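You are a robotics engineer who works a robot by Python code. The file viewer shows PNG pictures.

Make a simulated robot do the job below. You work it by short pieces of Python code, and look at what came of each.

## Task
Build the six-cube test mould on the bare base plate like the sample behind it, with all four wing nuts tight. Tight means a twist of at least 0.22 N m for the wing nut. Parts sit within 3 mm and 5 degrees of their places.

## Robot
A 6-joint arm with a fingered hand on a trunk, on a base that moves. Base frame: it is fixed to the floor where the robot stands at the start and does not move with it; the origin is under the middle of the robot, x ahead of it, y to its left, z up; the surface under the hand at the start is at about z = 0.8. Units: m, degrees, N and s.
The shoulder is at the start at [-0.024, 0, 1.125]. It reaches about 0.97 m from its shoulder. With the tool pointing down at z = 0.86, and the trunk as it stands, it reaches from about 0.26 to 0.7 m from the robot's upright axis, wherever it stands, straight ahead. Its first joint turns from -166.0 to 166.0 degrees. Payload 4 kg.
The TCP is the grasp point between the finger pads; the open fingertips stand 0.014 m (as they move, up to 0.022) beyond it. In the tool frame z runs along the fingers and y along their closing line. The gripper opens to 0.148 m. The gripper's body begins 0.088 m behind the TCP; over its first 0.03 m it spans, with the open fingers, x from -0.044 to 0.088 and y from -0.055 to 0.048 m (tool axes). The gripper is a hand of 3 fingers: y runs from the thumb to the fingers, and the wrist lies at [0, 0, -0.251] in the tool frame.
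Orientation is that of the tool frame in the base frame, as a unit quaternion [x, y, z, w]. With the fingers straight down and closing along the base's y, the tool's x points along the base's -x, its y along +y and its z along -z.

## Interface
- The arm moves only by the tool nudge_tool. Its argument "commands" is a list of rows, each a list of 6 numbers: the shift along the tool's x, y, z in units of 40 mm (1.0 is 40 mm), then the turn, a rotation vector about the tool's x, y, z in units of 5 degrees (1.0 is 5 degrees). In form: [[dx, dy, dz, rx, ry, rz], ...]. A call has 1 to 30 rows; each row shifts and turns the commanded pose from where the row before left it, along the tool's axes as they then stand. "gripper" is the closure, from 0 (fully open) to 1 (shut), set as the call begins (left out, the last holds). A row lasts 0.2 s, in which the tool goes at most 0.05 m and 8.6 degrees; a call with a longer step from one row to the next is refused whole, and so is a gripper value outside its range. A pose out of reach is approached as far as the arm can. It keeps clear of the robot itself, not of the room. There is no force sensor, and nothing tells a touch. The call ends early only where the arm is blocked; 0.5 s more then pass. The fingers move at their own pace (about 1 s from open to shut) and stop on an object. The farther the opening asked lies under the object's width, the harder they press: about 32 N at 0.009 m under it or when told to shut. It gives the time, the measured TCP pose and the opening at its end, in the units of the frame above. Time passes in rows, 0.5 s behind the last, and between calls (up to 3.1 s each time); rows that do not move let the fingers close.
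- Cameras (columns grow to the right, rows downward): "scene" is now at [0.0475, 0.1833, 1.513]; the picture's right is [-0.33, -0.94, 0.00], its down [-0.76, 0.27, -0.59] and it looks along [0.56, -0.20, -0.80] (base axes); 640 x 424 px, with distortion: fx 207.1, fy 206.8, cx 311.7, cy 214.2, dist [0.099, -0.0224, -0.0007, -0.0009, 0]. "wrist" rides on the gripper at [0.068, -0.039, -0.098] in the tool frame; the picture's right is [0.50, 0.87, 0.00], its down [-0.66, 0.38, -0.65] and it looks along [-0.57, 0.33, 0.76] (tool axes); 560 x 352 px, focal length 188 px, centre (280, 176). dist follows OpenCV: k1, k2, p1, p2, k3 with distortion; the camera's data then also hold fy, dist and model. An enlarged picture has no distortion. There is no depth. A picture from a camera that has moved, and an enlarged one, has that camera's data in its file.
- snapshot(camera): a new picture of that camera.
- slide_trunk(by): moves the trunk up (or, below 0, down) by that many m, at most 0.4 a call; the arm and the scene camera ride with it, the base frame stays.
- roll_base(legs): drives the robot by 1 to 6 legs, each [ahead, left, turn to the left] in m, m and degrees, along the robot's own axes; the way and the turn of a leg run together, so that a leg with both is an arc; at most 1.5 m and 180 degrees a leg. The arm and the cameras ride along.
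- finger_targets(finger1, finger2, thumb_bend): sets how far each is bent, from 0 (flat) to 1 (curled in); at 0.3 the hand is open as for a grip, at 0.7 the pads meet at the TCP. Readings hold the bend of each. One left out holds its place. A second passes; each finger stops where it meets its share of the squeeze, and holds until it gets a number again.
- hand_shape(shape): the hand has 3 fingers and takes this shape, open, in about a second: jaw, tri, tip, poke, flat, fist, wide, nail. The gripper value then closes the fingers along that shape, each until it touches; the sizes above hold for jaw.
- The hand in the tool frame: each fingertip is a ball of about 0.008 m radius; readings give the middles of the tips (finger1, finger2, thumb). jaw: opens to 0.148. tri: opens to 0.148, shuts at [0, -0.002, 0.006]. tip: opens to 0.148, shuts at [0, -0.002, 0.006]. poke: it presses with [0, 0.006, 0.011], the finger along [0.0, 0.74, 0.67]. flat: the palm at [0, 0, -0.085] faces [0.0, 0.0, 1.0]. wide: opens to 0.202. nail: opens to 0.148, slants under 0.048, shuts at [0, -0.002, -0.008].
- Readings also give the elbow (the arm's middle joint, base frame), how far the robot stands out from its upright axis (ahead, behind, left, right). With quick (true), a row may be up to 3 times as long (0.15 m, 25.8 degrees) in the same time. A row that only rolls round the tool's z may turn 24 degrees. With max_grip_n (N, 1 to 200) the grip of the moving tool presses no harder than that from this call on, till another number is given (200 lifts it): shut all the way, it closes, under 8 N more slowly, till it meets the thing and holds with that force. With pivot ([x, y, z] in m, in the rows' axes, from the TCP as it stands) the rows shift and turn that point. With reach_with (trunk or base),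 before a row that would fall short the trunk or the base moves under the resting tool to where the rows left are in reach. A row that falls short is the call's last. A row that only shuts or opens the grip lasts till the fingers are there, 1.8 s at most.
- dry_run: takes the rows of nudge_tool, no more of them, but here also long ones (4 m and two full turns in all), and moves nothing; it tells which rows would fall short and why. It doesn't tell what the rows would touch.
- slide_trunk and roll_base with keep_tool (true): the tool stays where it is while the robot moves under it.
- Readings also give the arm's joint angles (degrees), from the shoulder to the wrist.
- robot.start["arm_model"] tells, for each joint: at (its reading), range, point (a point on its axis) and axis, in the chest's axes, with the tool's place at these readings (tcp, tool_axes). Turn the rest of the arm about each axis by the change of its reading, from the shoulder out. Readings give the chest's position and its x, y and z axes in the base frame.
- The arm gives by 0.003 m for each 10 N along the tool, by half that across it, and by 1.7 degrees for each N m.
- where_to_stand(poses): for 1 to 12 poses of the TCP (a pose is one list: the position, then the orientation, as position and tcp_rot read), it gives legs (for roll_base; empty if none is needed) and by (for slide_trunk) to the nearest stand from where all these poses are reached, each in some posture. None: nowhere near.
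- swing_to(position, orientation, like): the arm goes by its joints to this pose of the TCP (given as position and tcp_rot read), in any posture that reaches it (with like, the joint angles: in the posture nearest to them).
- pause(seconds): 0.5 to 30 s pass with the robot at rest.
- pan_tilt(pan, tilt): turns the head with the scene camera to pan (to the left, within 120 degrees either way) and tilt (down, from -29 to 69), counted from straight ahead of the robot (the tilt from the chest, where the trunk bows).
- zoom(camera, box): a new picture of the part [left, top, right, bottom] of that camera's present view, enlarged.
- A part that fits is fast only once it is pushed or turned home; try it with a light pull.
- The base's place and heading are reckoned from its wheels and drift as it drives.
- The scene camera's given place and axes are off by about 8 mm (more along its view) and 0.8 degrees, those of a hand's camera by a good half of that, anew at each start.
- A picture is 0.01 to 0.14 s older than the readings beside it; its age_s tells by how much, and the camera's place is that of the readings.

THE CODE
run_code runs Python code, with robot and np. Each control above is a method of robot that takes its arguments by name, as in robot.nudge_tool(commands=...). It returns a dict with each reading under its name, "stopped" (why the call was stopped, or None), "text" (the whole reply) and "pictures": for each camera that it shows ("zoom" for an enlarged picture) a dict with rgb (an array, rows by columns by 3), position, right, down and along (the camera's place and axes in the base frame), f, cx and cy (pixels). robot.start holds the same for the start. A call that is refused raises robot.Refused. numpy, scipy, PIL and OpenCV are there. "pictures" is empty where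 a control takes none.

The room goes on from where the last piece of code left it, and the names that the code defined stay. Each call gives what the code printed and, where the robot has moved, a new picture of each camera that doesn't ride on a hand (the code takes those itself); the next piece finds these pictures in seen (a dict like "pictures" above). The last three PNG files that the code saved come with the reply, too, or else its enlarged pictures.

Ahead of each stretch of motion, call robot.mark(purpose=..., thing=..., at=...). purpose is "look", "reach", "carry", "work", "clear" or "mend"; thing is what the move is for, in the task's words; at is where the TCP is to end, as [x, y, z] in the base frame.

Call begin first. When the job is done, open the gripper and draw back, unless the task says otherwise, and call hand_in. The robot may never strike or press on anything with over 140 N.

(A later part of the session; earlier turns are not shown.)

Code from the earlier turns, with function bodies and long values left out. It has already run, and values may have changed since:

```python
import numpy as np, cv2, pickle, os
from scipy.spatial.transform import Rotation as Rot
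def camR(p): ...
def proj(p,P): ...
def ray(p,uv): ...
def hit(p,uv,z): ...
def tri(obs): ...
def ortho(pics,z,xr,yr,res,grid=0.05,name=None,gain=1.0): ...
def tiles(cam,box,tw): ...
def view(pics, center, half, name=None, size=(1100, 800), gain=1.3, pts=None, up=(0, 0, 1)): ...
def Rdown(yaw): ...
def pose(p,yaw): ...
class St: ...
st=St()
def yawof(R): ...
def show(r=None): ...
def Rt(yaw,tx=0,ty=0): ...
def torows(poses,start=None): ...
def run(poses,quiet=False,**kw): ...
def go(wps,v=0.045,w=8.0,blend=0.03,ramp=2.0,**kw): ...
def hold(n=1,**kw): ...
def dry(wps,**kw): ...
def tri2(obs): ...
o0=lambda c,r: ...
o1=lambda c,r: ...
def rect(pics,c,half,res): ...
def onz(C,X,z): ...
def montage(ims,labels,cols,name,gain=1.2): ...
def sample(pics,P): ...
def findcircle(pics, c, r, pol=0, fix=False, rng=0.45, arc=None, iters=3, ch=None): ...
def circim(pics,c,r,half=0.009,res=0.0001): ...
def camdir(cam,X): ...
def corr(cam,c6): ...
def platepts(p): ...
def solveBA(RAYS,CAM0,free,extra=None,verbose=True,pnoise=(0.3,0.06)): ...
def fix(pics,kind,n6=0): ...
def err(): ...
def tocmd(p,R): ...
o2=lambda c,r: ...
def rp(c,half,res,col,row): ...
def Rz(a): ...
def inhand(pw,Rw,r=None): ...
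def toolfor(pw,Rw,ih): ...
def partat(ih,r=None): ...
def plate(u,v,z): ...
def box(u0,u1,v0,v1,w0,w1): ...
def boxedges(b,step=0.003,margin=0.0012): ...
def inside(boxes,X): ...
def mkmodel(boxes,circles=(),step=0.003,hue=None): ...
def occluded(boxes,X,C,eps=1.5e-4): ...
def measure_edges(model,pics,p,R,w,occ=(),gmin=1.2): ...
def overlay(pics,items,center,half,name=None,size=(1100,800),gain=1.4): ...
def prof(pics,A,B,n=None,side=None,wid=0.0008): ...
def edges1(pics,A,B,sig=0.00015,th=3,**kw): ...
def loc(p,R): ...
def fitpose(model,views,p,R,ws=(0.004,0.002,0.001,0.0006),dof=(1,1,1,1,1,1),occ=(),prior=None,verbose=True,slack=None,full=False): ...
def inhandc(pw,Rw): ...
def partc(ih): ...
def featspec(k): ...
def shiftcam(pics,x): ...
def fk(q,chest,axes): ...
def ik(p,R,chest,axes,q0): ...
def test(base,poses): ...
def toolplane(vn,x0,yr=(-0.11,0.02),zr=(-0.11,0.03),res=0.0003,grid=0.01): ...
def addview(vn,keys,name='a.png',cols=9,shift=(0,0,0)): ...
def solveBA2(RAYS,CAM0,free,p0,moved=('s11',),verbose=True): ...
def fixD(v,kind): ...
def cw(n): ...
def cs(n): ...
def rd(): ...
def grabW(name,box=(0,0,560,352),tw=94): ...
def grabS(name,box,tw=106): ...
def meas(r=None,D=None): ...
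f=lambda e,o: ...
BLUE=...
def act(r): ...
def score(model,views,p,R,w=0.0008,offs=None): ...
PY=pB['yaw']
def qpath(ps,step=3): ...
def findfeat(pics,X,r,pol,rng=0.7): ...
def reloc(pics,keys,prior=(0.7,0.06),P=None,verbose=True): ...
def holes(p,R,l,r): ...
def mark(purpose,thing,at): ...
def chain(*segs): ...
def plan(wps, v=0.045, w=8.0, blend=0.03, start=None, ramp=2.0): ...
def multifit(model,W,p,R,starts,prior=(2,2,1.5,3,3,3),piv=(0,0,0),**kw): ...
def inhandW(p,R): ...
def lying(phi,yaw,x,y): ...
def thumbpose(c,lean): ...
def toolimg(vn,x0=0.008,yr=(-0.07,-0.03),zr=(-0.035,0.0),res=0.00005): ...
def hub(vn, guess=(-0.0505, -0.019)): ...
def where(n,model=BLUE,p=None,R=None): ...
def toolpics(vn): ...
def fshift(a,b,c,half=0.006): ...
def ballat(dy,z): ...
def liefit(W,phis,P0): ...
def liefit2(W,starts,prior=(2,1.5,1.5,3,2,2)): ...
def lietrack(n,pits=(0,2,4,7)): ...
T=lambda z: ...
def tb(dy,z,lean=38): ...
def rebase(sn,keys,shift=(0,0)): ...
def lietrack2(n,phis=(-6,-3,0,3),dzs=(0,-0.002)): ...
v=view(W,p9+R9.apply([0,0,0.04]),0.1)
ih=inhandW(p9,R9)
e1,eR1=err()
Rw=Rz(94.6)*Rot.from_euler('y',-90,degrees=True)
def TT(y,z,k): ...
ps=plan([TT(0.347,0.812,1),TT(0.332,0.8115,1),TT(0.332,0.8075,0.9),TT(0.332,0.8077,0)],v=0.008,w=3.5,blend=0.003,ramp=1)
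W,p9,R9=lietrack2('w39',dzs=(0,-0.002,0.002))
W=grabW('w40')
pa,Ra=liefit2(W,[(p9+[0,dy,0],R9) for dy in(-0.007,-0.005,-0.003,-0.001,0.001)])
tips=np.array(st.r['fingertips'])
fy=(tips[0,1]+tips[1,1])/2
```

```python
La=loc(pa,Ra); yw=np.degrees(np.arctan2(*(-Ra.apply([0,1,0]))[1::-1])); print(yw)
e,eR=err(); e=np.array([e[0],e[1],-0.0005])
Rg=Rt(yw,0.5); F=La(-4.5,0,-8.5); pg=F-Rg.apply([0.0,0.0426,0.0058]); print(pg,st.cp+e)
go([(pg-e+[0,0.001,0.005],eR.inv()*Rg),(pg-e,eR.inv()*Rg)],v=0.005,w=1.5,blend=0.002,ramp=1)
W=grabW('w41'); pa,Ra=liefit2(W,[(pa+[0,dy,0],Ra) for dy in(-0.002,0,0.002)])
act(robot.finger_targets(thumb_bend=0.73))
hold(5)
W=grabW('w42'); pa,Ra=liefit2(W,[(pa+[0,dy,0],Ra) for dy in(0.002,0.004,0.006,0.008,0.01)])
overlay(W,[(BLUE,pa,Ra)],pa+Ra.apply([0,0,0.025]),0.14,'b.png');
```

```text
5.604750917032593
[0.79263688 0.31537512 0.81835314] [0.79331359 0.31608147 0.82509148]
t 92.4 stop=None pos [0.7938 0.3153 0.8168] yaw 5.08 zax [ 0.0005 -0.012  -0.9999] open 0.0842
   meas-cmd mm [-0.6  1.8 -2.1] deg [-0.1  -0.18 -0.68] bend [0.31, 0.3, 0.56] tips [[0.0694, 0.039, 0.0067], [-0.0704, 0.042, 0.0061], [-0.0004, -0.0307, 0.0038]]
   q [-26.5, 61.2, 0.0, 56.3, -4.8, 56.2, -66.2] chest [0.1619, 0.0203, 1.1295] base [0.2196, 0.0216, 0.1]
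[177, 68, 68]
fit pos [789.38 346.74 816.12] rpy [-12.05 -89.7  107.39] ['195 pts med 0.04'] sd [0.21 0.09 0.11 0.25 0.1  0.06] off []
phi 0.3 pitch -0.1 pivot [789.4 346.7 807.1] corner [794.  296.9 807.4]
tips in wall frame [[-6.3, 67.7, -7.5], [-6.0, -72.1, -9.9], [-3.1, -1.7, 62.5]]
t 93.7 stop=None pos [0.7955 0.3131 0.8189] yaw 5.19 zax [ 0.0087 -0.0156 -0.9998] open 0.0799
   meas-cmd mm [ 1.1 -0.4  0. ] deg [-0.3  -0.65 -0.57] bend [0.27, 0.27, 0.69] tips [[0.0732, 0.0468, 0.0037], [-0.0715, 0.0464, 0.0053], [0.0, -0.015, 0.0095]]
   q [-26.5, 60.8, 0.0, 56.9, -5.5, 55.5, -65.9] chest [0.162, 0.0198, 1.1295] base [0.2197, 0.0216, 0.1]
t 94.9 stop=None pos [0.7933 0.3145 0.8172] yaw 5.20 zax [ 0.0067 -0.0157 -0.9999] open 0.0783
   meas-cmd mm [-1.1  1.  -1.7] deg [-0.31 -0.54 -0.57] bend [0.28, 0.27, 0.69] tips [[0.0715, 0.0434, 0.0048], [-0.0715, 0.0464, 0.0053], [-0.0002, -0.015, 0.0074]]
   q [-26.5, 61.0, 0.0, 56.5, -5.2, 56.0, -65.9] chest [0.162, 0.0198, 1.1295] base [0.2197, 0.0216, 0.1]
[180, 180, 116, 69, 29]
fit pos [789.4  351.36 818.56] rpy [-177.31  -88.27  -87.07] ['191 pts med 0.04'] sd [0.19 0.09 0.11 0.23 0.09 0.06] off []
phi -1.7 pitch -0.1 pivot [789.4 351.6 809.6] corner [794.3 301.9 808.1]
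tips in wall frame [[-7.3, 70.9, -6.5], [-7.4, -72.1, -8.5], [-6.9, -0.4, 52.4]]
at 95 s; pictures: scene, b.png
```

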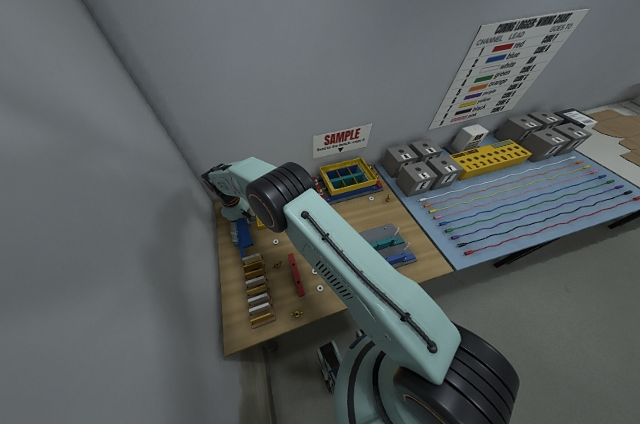

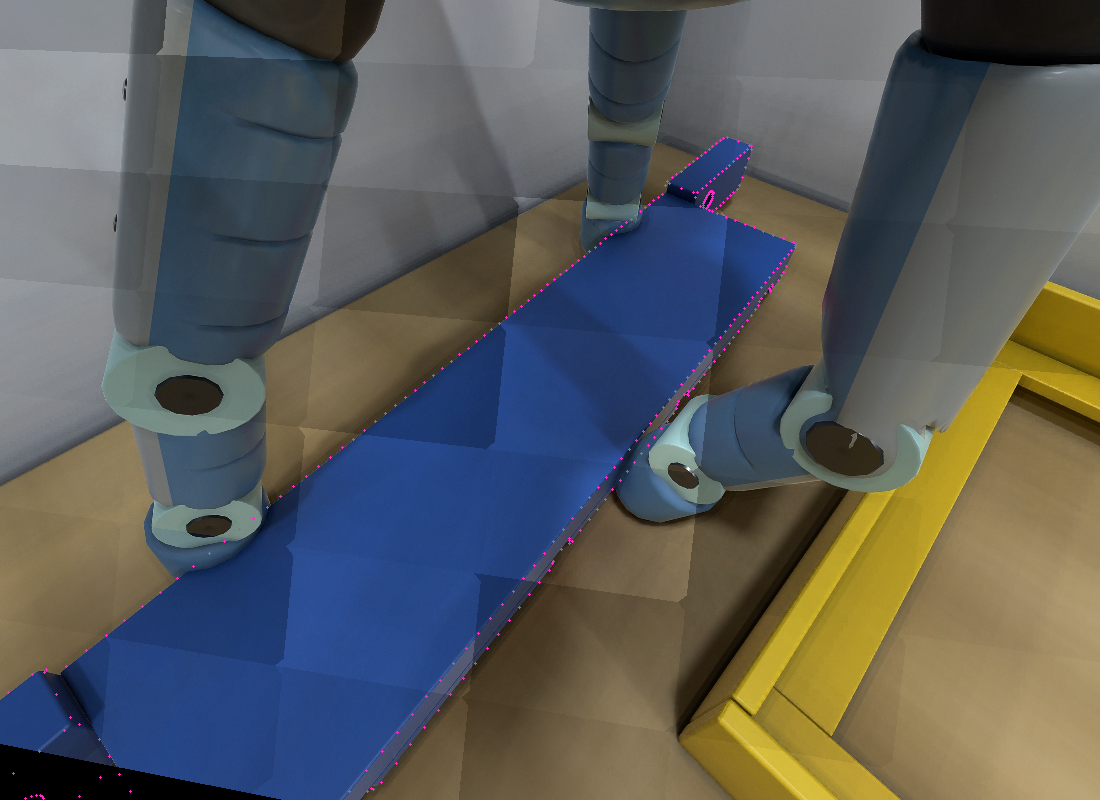

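```python
ih=inhandW(pa,Ra)
go([(st.cp+[0,0,0.021],st.cR)],v=0.006,w=1,ramp=1)
W,pa,Ra=lietrack2('w43',phis=(-2,0,2),dzs=(0,-0.002,-0.004))
```

```text
t 96.2 stop=None pos [0.7942 0.3143 0.8374] yaw 5.43 zax [ 0.003  -0.0199 -0.9998] open 0.0776
   meas-cmd mm [-0.2  0.8 -2.5] deg [-0.55 -0.32 -0.34] bend [0.28, 0.27, 0.69] tips [[0.0722, 0.0431, 0.0053], [-0.0723, 0.0469, 0.0052], [-0.0002, -0.015, 0.0074]]
   q [-26.7, 59.2, 0.0, 56.7, -5.2, 57.7, -66.2] chest [0.163, 0.0207, 1.1289] base [0.2197, 0.0216, 0.1]
[178, 178, 178, 178, 177, 177, 177, 152, 25]
fit pos [789.12 353.08 836.65] rpy [177.62 -85.93 -81.1 ] ['197 pts med 0.02'] sd [0.2  0.09 0.11 0.26 0.09 0.06] off []
phi -4.1 pitch 0.2 pivot [789.  353.7 827.7] corner [794.7 304.2 824.1]
tips in wall frame [[-6.1, 70.7, -4.8], [-5.5, -73.9, -5.9], [-2.5, -0.6, 54.6]]
at 96 s; pictures: scene, b.png
```

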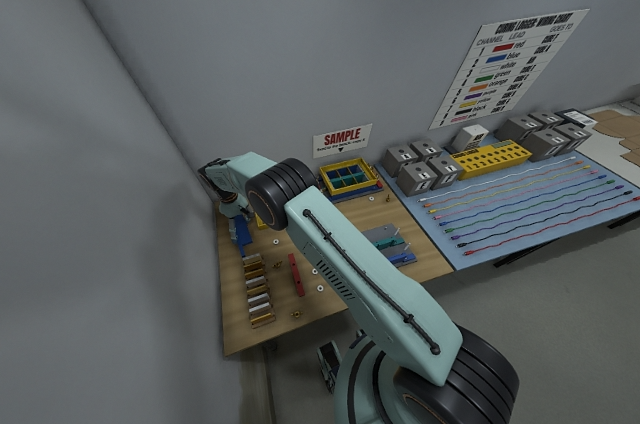

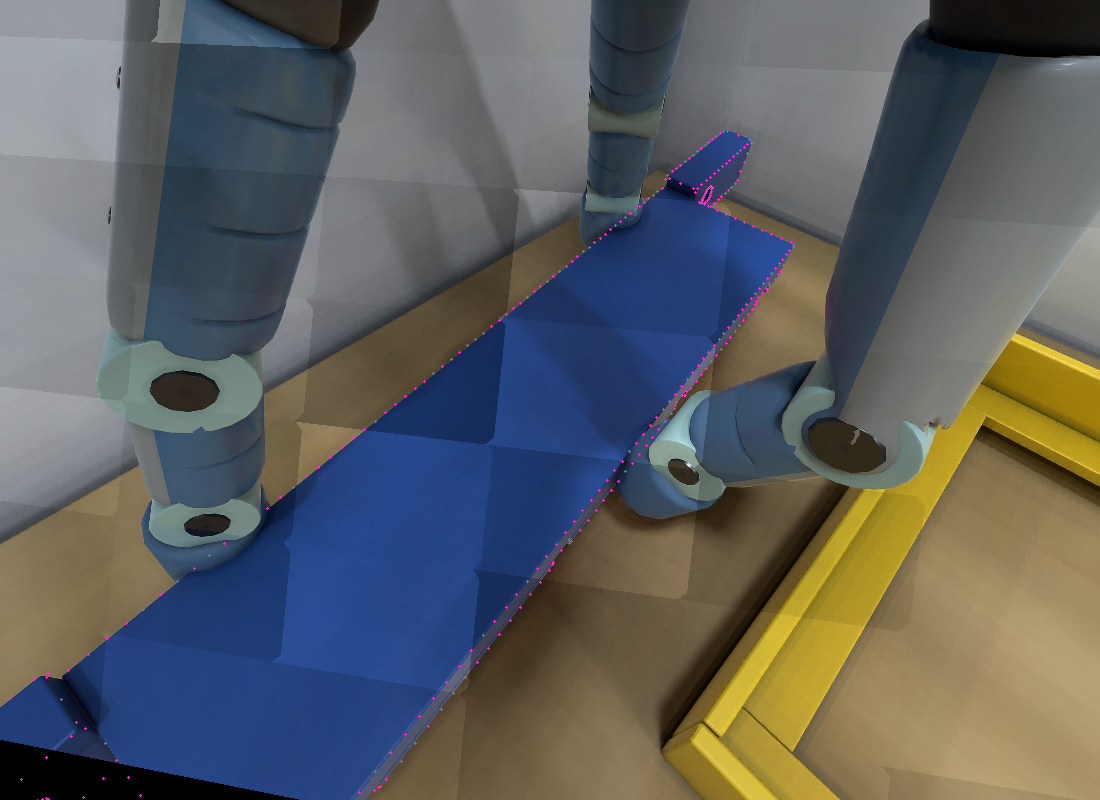

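```python
print('thumb hub',fshift('w42','w43',(0.008,-0.024,-0.012)),fshift('w37','w38',(0.008,-0.024,-0.012)),fshift('w38','w39',(0.008,-0.024,-0.012)))
montage([view(toolpics(n),(0,-0.008,0.003),0.03,size=(420,420),up=(0,0,-1),gain=1.7)['rgb'] for n in('w37','w38','w39','w42','w43')],['37','38','39','42','43'],3,'a.png',1)
ih=inhandW(pa,Ra); print(ih[0],ih[1].as_euler('xyz',degrees=True))
def wallpose(c,phi,yaw=0.0):
    R=Rz(90+yaw)*Rot.from_euler('y',-(90-phi),degrees=True); return toolfor(np.array(c)-R.apply([-0.0015,0,0.0224]),R,ih)
tgt=plate(-0.0335,-0.055,0.8835); print(tgt)
wps=[wallpose((0.79,0.315,0.858),-2,5)+(0.015,),wallpose((0.765,0.235,0.885),14,4),wallpose((0.70,0.12,0.90),42,2),wallpose((0.58,-0.07,0.91),68,0),wallpose(tgt+[0,0,0.022],76,PY),wallpose(tgt+[0,0,0.008],76,PY)+(0.012,)]
ps=plan(wps,v=0.035,w=6,blend=0.02); print(len(ps)); Qp=qpath(ps,2); print(np.round(Qp))
for p,R in ps[::2]+[ps[-1]]:
    print(np.round(p,3),'wrist',np.round(p+R.apply([0,0,-0.251]),3),'palm low',np.round(min((p+R.apply([x,0.048,z]))[2] for x in(-.03,.03) for z in(-0.088,-0.136)),3))
```

```text
thumb hub (array([-0.12, -0.06]), 0.99) (array([-0.12, -0.06]), 0.98) (array([0.12, 0.  ]), 0.93)
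[ 0.00140618  0.03911267 -0.00003463] [ -2.29132829  84.78102918 -93.38489167]
[ 0.4930903  -0.15647217  0.8835    ]
21
[[-26.  58.   0.  57.  -5.  58. -67.   0.]
 [-26.  54.   0.  62. -10.  60. -62.   0.]
 [-27.  49.   0.  70. -23.  63. -54.   0.]
 [-28.  47.   0.  78. -34.  67. -45.   0.]
 [-29.  45.   0.  85. -43.  72. -37.   0.]
 [-28.  44.   0.  96. -51.  74. -29.   0.]
 [-26.  42.   0. 106. -58.  76. -20.   0.]
 [-22.  43.   0. 116. -65.  78. -11.   0.]
 [-18.  44.   0. 125. -71.  79.  -2.   0.]
 [-14.  47.   0. 133. -77.  80.   9.   0.]
 [-13.  50.   0. 133. -78.  81.  12.   0.]
 [-13.  50.   0. 133. -78.  81.  12.   0.]]
[0.794 0.311 0.843] wrist [0.794 0.316 1.094] palm low 0.93
[0.788 0.286 0.867] wrist [0.785 0.311 1.117] palm low 0.95
[0.768 0.227 0.891] wrist [0.762 0.304 1.13 ] palm low 0.96
[0.741 0.177 0.902] wrist [0.733 0.303 1.119] palm low 0.954
[0.712 0.13  0.911] wrist [0.705 0.299 1.097] palm low 0.943
[0.675 0.072 0.917] wrist [0.669 0.272 1.069] palm low 0.932
[0.636 0.013 0.922] wrist [0.632 0.233 1.042] palm low 0.921
[ 0.597 -0.047  0.926] wrist [0.595 0.189 1.013] palm low 0.911
[ 0.55  -0.101  0.926] wrist [0.551 0.143 0.986] palm low 0.9
[ 0.501 -0.149  0.921] wrist [0.503 0.099 0.962] palm low 0.888
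[ 0.494 -0.156  0.909] wrist [0.496 0.092 0.947] palm low 0.874
[ 0.494 -0.156  0.909] wrist [0.496 0.092 0.947] palm low 0.874
at 96 s; pictures: a.png
```

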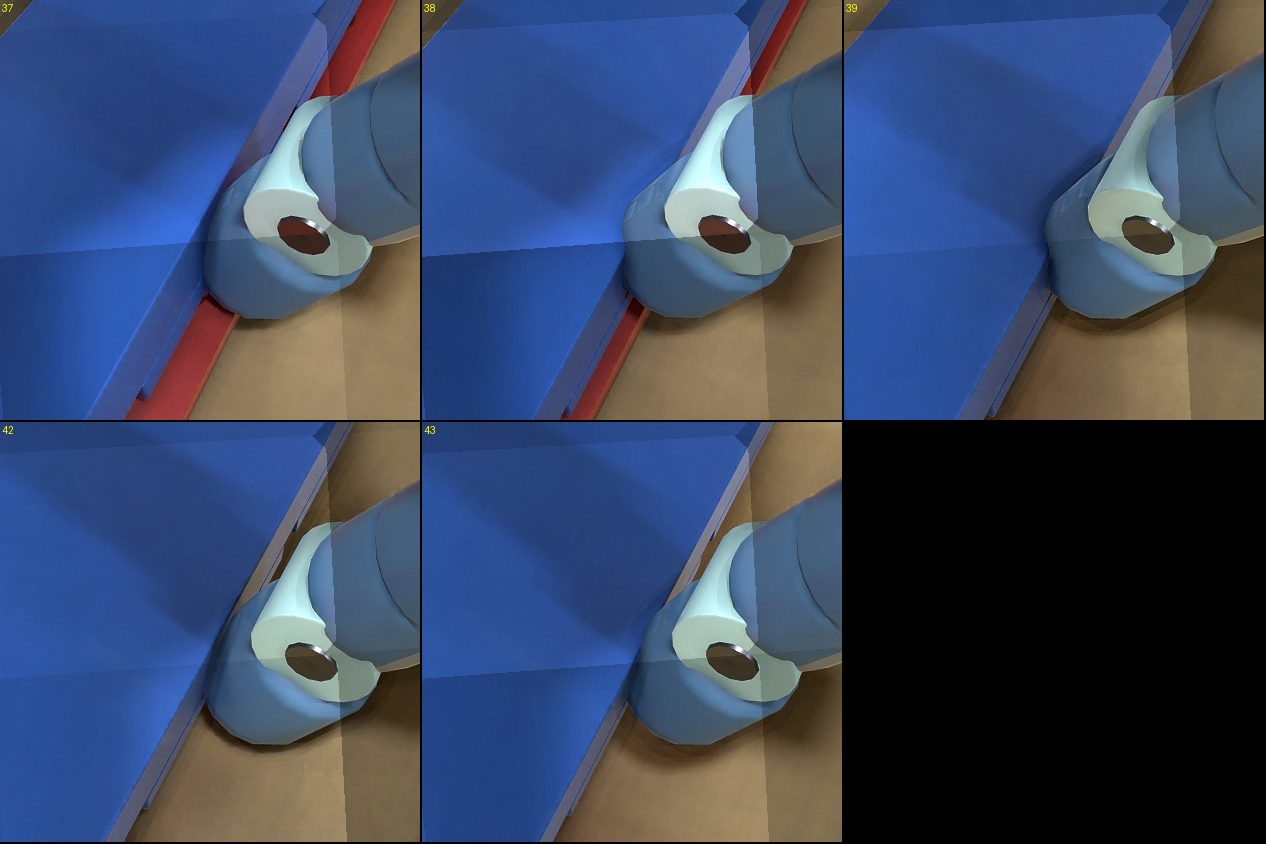

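```python
act(robot.pause(seconds=0.5))
W,pa,Ra=lietrack2('w44',phis=(-2,0),dzs=(0,-0.002))
montage([view(toolpics(n),(0,-0.008,0.003),0.02,size=(500,500),up=(0,0,-1),gain=1.7)['rgb'] for n in('w43','w44')],['43','44'],3,'a.png',1)
```

```text
t 96.7 stop=None pos [0.7944 0.3144 0.8374] yaw 5.43 zax [ 0.001  -0.02   -0.9998] open 0.0776
   meas-cmd mm [-0.   0.9 -2.5] deg [-0.56 -0.2  -0.34] bend [0.28, 0.27, 0.69] tips [[0.0722, 0.0431, 0.0053], [-0.0723, 0.0469, 0.0052], [-0.0002, -0.015, 0.0074]]
   q [-26.7, 59.2, 0.0, 56.7, -5.2, 57.7, -66.1] chest [0.1631, 0.0207, 1.1289] base [0.2197, 0.0216, 0.1]
[180, 179, 178, 178]
fit pos [789.25 353.18 836.74] rpy [177.95 -85.89 -81.44] ['197 pts med 0.02'] sd [0.2  0.08 0.11 0.26 0.09 0.06] off []
phi -4.1 pitch 0.1 pivot [789.2 353.8 827.8] corner [794.8 304.3 824.2]
tips in wall frame [[-6.0, 70.6, -4.8], [-5.8, -73.9, -5.9], [-2.5, -0.7, 54.6]]
at 97 s; pictures: scene, b.png, a.png
```

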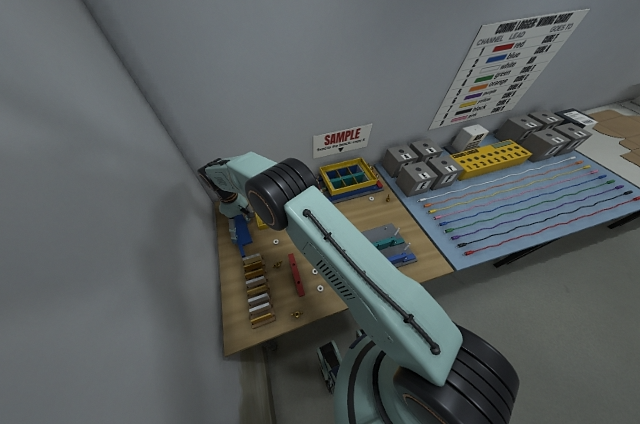

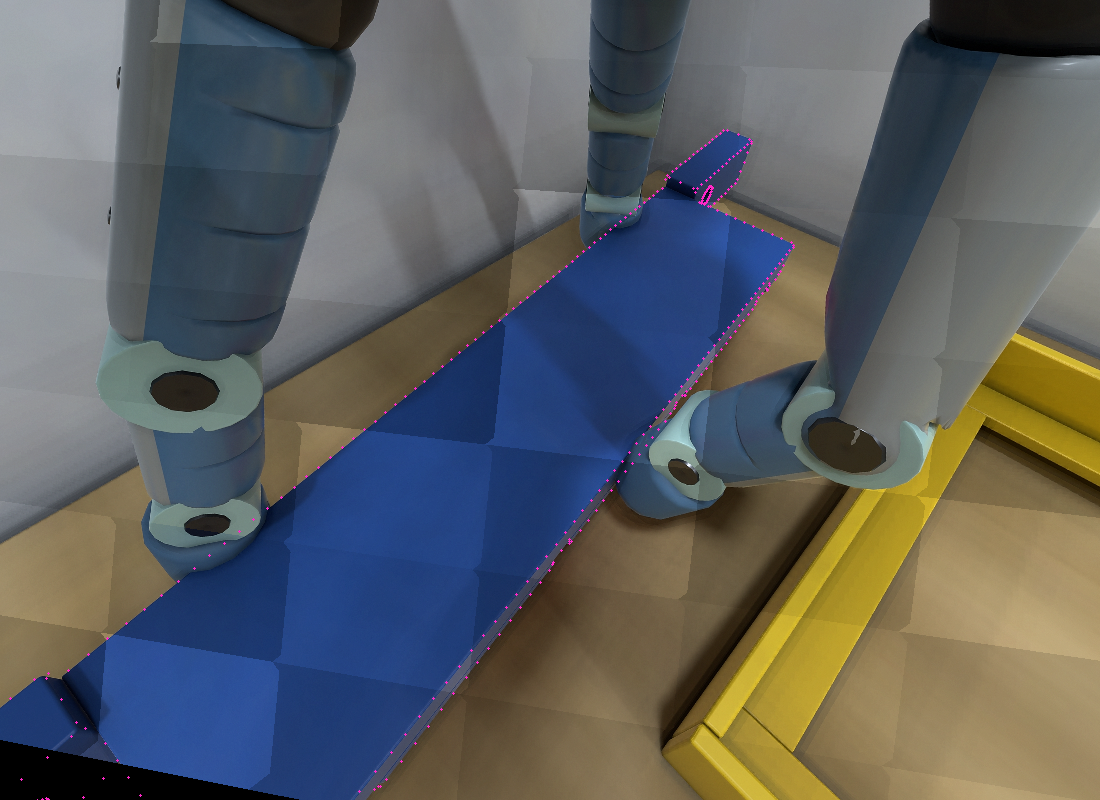

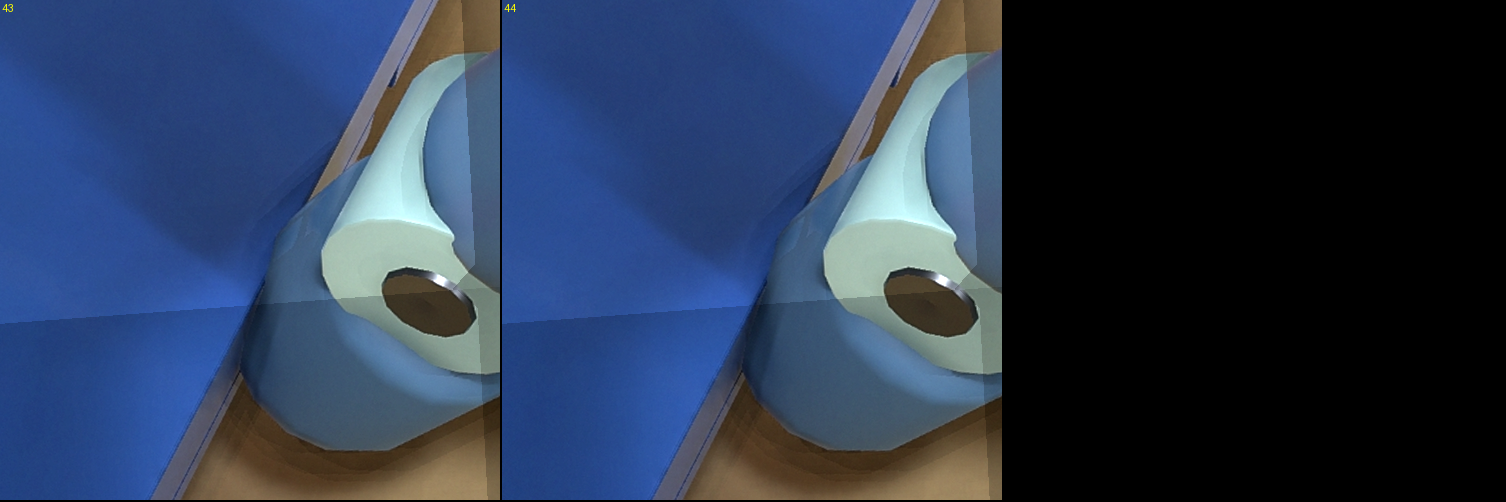

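```python
ih=inhandW(pa,Ra)
wps=[wallpose((0.792,0.312,0.858),0,5)+(0.012,),wallpose((0.79,0.225,0.886),18,4)+(0.028,),wallpose((0.71,0.11,0.903),44,2),wallpose((0.58,-0.07,0.915),68,0),wallpose(tgt+[0,0,0.024],75,PY),wallpose(tgt+[0,0,0.014],75,PY)+(0.012,)]
ps=plan(wps,v=0.033,w=6,blend=0.02,ramp=3); print(len(ps)); Qp=qpath(ps,4); print(np.round(Qp))
print('max wrist y',max((p+R.apply([0,0,-0.251]))[1] for p,R in ps))
if Qp[:,-1].max()<0.5 and len(ps)<=30:
    mark("mend","second blue side wall",ps[-1][0]); run(ps)
    W,pa,Ra=lietrack2('w45',phis=(-4,-2,0,2),dzs=(0,-0.002))
    S=grabS('s45',[300,190,440,310]); overlay(S,[(BLUE,pa,Ra)],tgt+[0,0.03,0],0.2,'a.png');
```

```text
23
[[-26.  59.   0.  57.  -5.  58. -67.   0.]
 [-27.  55.   0.  60. -17.  64. -59.   0.]
 [-28.  49.   0.  76. -39.  72. -44.   0.]
 [-27.  44.   0.  98. -55.  76. -27.   0.]
 [-21.  42.   0. 118. -67.  79. -10.   0.]
 [-13.  46.   0. 134. -78.  80.   9.   0.]
 [-13.  48.   0. 134. -78.  80.  11.   0.]]
max wrist y 0.3174456150355292
t 101.6 stop=None pos [ 0.4912 -0.1554  0.9103] yaw -7.56 zax [-0.0139 -0.9857 -0.1679] open 0.0767
   meas-cmd mm [-2.6  0.5 -4.5] deg [-0.09 -0.03 -0.11] bend [0.27, 0.25, 0.69] tips [[0.0719, 0.0454, 0.0054], [-0.0709, 0.0513, 0.0041], [-0.0002, -0.0125, 0.0074]]
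   q [-13.0, 49.0, 0.0, 134.0, -78.0, 79.5, 11.8] chest [0.1627, 0.0202, 1.1289] base [0.2197, 0.0216, 0.1]
[191, 190, 188, 186, 144, 99, 96, 49]
fit pos [ 491.27 -148.64  868.88] rpy [  0.68 -15.15  88.83] ['236 pts med 0.09'] sd [0.19 0.1  0.08 0.23 0.06 0.07] off []
phi 74.8 pitch 0.7 pivot [ 491.1 -157.3  866.5] corner [ 491.4 -170.4  914.8]
tips in wall frame [[-6.0, 70.9, -5.1], [-4.1, -72.0, -6.8], [-1.9, 0.6, 54.9]]
at 102 s; pictures: scene, b.png, a.png
```

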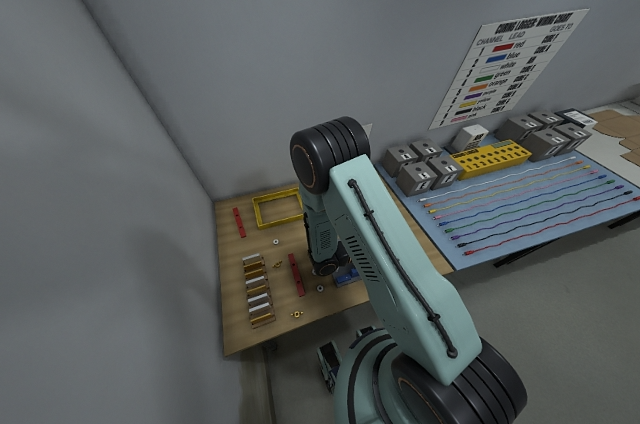

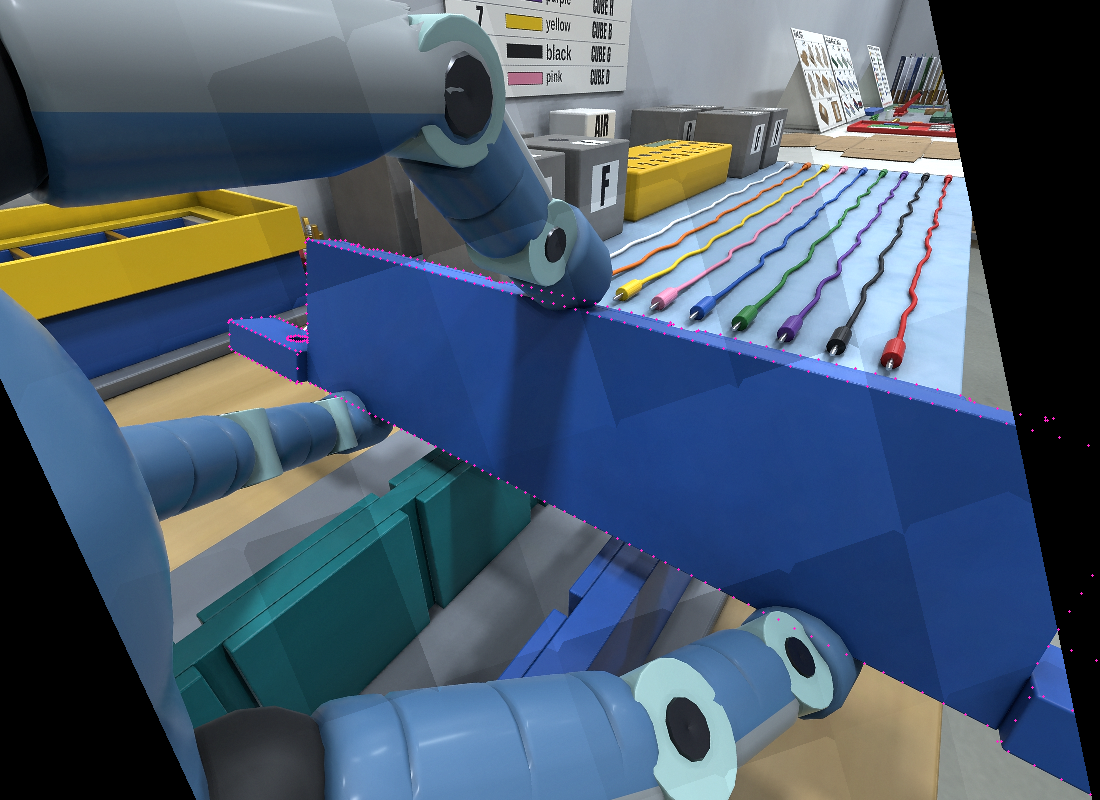

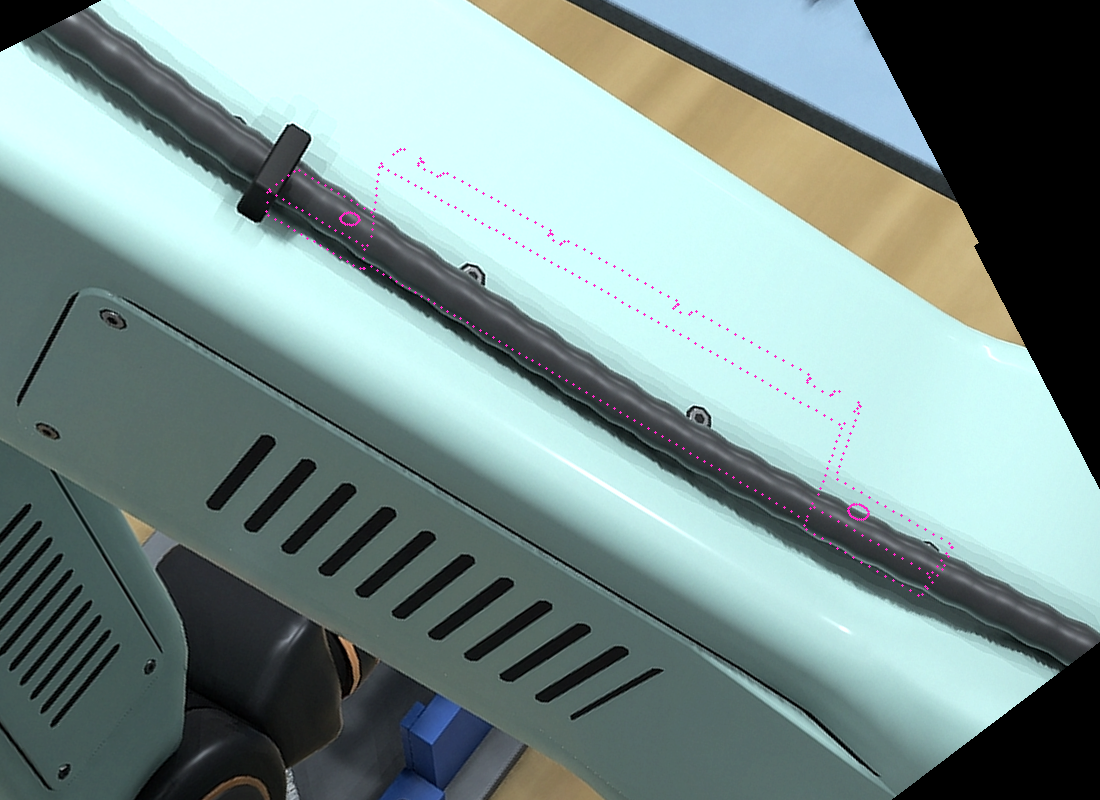

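```python
show()
print(st.r.keys())
```

```text
t 101.6 stop=None pos [ 0.4912 -0.1554  0.9103] yaw -7.56 zax [-0.0139 -0.9857 -0.1679] open 0.0767
   meas-cmd mm [-2.6  0.5 -4.5] deg [-0.09 -0.03 -0.11] bend [0.27, 0.25, 0.69] tips [[0.0719, 0.0454, 0.0054], [-0.0709, 0.0513, 0.0041], [-0.0002, -0.0125, 0.0074]]
   q [-13.0, 49.0, 0.0, 134.0, -78.0, 79.5, 11.8] chest [0.1627, 0.0202, 1.1289] base [0.2197, 0.0216, 0.1]
dict_keys(['stopped', 'text', 'time_s', 'position', 'tcp_rot', 'opening', 'shape', 'bend', 'fingertips', 'joint angles', 'elbow', "joints allow a turn about the tool's z of", 'trunk travel left (down, up)', 'robot x, y, heading', 'stands out', 'chest position', 'chest axes', 'head pan, tilt', 'pictures'])
at 102 s; pictures: none, as the robot has not moved
```

```python
from PIL import Image
r=robot.snapshot(camera='wrist'); Image.fromarray(r['pictures']['wrist']['rgb']).resize((1120,704)).save('a.png')
r=robot.snapshot(camera='scene'); Image.fromarray(r['pictures']['scene']['rgb']).resize((1280,848)).save('b.png')
```

```text
at 102 s; pictures: a.png, b.png
```

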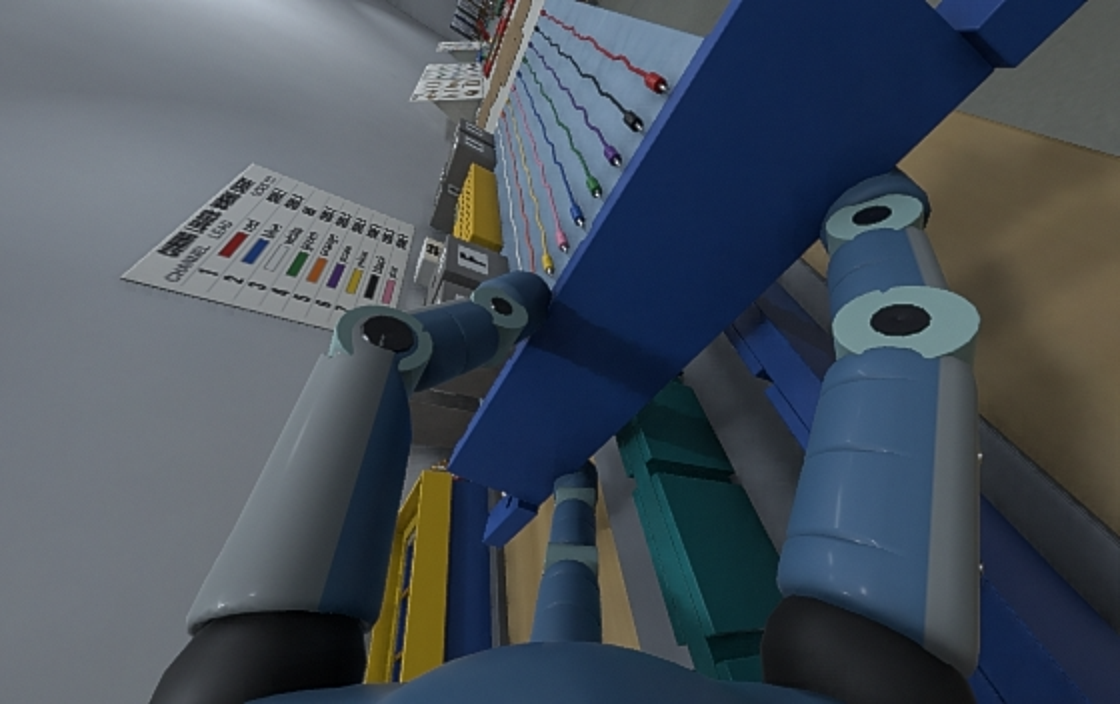

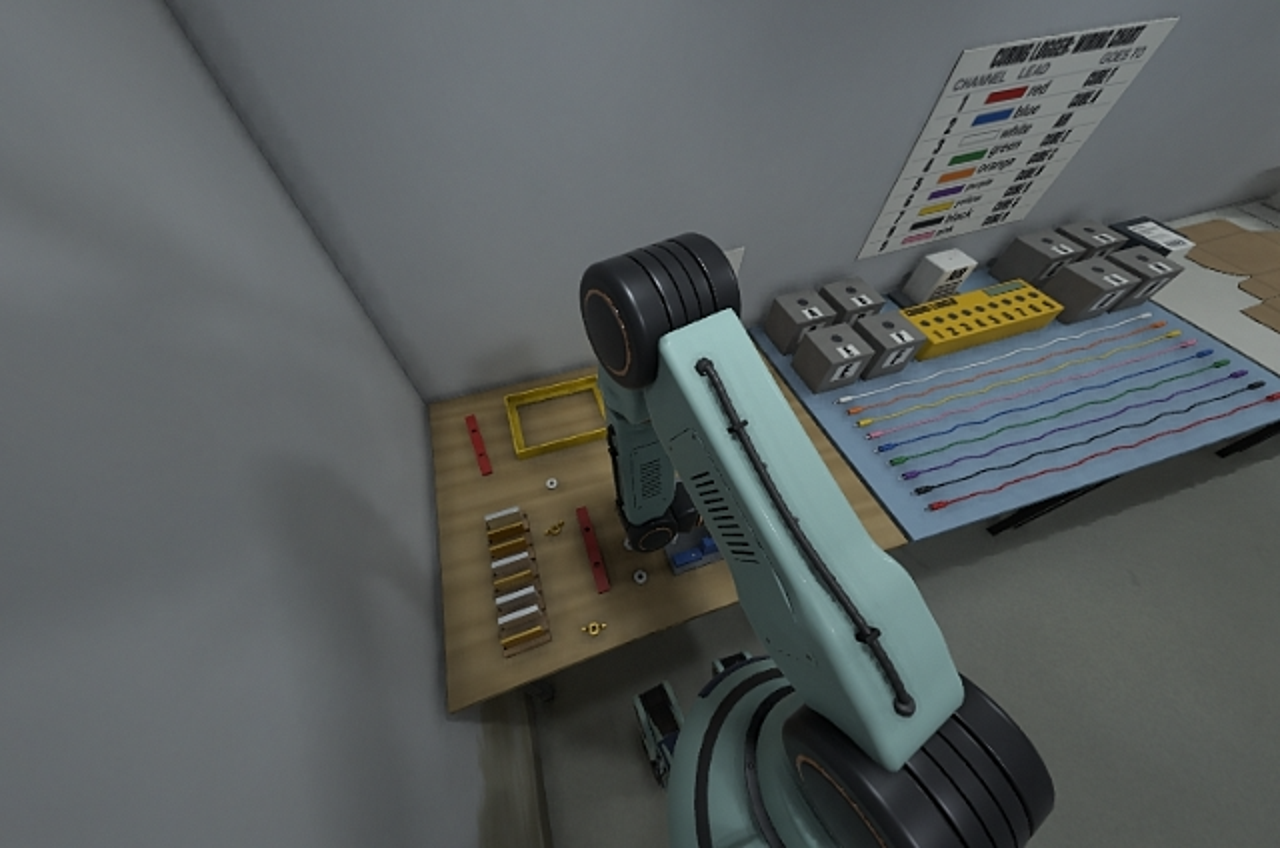

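```python
print('BLUE boxes', {k:(v if k not in('X',) else None) for k,v in BLUE.items() if k in('boxes','hue')})
print(np.round(BLUE['X'].min(0)*1e3,1),np.round(BLUE['X'].max(0)*1e3,1))
ih=inhandW(pa,Ra)
L=loc(pa,Ra); print('edge ends',np.round(L(-9,-35,0),4),np.round(L(-9,35,0),4))
p0=st.cp.copy(); R0=st.cR
tg=p0+[-0.002,0,-0.0100]
mark('mend','blue side wall',tg)
run([(p0+[0,0,-0.0025],R0),(p0+[0,0,-0.005],R0),(p0+[0,0,-0.007],R0),(p0+[-0.001,0,-0.0085],R0),(tg,R0)])
W,pb,Rb=lietrack2('B_s1',phis=(-3,0,3),dzs=(0,0.002))
L=loc(pb,Rb); print('edge ends',np.round(L(-9,-35,0),4),np.round(L(-9,35,0),4))
```

```text
BLUE boxes {'boxes': [(array([-0.005 , -0.0995,  0.    ]), array([0.005 , 0.0995, 0.0499])), (array([-0.0089, -0.0995,  0.    ]), array([-0.0049, -0.0895,  0.0499])), (array([-0.0089, -0.0794,  0.    ]), array([-0.0049, -0.0305,  0.0499])), (array([-0.0089, -0.0245,  0.    ]), array([-0.0049,  0.0245,  0.0499])), (array([-0.0089,  0.0305,  0.    ]), array([-0.0049,  0.0794,  0.0499])), (array([-0.0089,  0.0895,  0.    ]), array([-0.0049,  0.0995,  0.0499])), (array([-0.0089,  0.0994,  0.    ]), array([0.0089, 0.1474, 0.012 ])), (array([-0.0089, -0.1474,  0.    ]), array([ 0.0089, -0.0994,  0.012 ]))], 'hue': 'blue'}
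[  -8.9 -147.4    0. ] [  8.9 147.4  49.9]
edge ends [ 0.5261 -0.1579  0.8661] [ 0.4561 -0.1567  0.8669]
t 102.9 stop=None pos [ 0.4889 -0.1533  0.9034] yaw -10.89 zax [-0.0145 -0.9857 -0.168 ] open 0.0767
   meas-cmd mm [-3.   2.6 -1.4] deg [-0.09 -0.59 -0.24] bend [0.28, 0.25, 0.69] tips [[0.0713, 0.0449, 0.0047], [-0.0724, 0.0502, 0.0043], [-0.0002, -0.0125, 0.0074]]
   q [-13.1, 50.6, 0.0, 133.4, -78.1, 79.5, 13.3] chest [0.1625, 0.0203, 1.1291] base [0.2197, 0.0216, 0.1]
[189, 188, 186, 185, 182, 154]
fit pos [ 489.67 -148.94  862.31] rpy [ -0.36 -14.73  88.9 ] ['236 pts med 0.08'] sd [0.19 0.1  0.08 0.24 0.06 0.08] off []
phi 75.3 pitch -0.3 pivot [ 489.5 -157.6  860. ] corner [ 488.9 -170.3  908.4]
tips in wall frame [[-3.0, 70.7, -5.0], [-2.0, -73.1, -7.1], [-0.1, 0.5, 54.0]]
edge ends [ 0.5245 -0.1584  0.8602] [ 0.4545 -0.1569  0.8598]
at 103 s; pictures: scene, b.png
```

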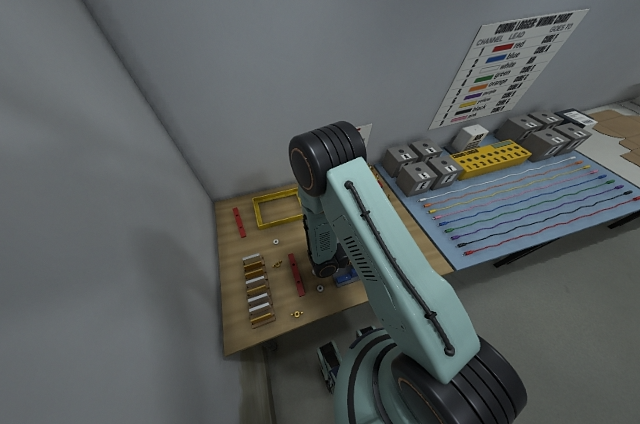

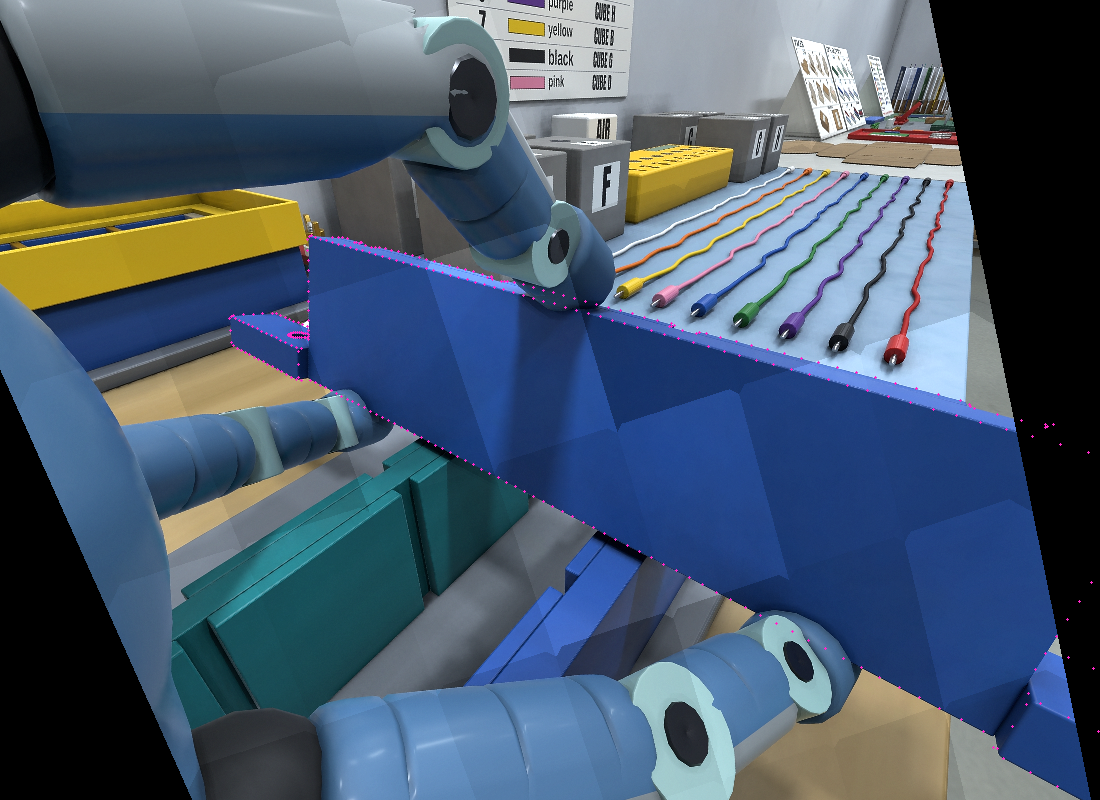

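```python
ih=inhandW(pb,Rb)
run([(st.cp+[0,0,-0.002],st.cR)])
act(robot.finger_targets(finger1=0.14,finger2=0.14))
W,pb,Rb=lietrack2('B_s2',phis=(-3,0,3,8,14),dzs=(0,-0.002))
```

```text
t 103.4 stop=None pos [ 0.4888 -0.1541  0.9032] yaw -9.96 zax [-0.0147 -0.9857 -0.1679] open 0.0769
   meas-cmd mm [-3.1  1.8  0.4] deg [-0.09 -0.43 -0.23] bend [0.28, 0.26, 0.68] tips [[0.0713, 0.0439, 0.0062], [-0.0718, 0.0488, 0.0042], [0.0004, -0.0133, 0.0068]]
   q [-13.2, 50.8, 0.0, 133.2, -78.0, 79.5, 13.2] chest [0.1626, 0.0205, 1.1295] base [0.2197, 0.0216, 0.1]
t 104.4 stop=None pos [ 0.4893 -0.1546  0.9002] yaw -8.88 zax [-0.0149 -0.9852 -0.1707] open 0.0971
   meas-cmd mm [-2.5  1.3 -2.6] deg [ 0.07 -0.27 -0.21] bend [0.12, 0.13, 0.68] tips [[0.0863, 0.053, -0.0045], [-0.084, 0.0545, -0.0027], [0.001, -0.0171, 0.0094]]
   q [-12.9, 51.2, 0.0, 133.1, -78.2, 79.4, 13.3] chest [0.1625, 0.0205, 1.1294] base [0.2197, 0.0216, 0.1]
[183, 155, 143, 126, 117, 87, 81, 28, 21, 21]
fit pos [ 495.66 -151.48  859.98] rpy [ -0.72 -16.97  89.25] ['240 pts med 0.06'] sd [0.26 0.13 0.1  0.3  0.07 0.08] off []
phi 73.0 pitch -0.7 pivot [ 495.5 -160.1  857.4] corner [ 494.7 -174.7  905.2]
tips in wall frame [[6.4, 91.5, -14.7], [4.6, -78.8, -13.9], [1.4, 7.0, 57.6]]
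at 104 s; pictures: scene, b.png
```

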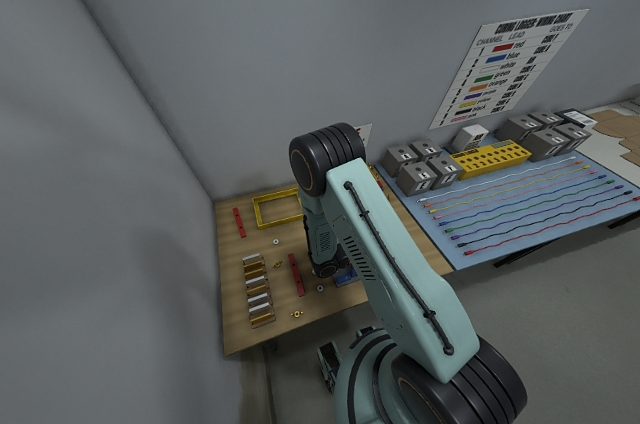

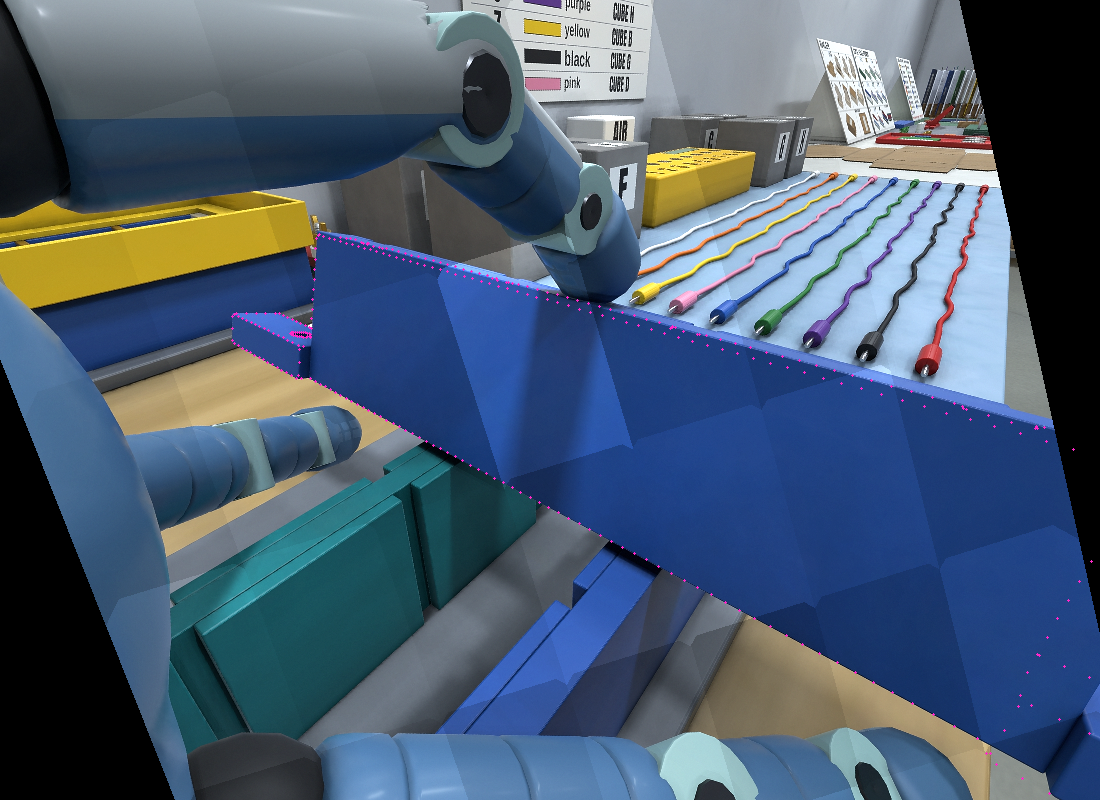

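```python
def standpose(x,y,phi,yaw=-1.1,z=0.860):
    R=Rz(90+yaw)*Rot.from_euler('y',-(90-phi),degrees=True); return np.array([x,y,z])-R.apply([-0.009,0,0]),R
starts=[standpose(0.4895+dx,-0.1576+dy,phi,z=0.860+dz) for phi in(73,76,80,85,90) for dx in(0,) for dy in(-0.002,0,0.002) for dz in(-0.002,0)]
pb,Rb=liefit2(W,starts); overlay(W,[(BLUE,pb,Rb)],pb+Rb.apply([0,0,0.025]),0.14,'b.png')
```

```text
[201, 194, 194, 193, 193, 193, 193, 193, 190, 181, 156, 146, 121, 120, 119, 118, 116, 81, 66, 66, 64, 61, 30, 24, 23, 20, 18, 14, 13, 12]
fit pos [ 493.17 -149.3   861.6 ] rpy [ -0.52 -24.04  89.07] ['268 pts med 0.07'] sd [0.51 0.12 0.08 0.3  0.07 0.09] off []
phi 65.9 pitch -0.5 pivot [ 493.  -157.5  857.9] corner [ 492.2 -177.9  903.6]
tips in wall frame [[1.6, 89.0, -16.2], [0.6, -81.3, -14.9], [5.9, 4.7, 56.4]]
at 104 s; pictures: b.png
```

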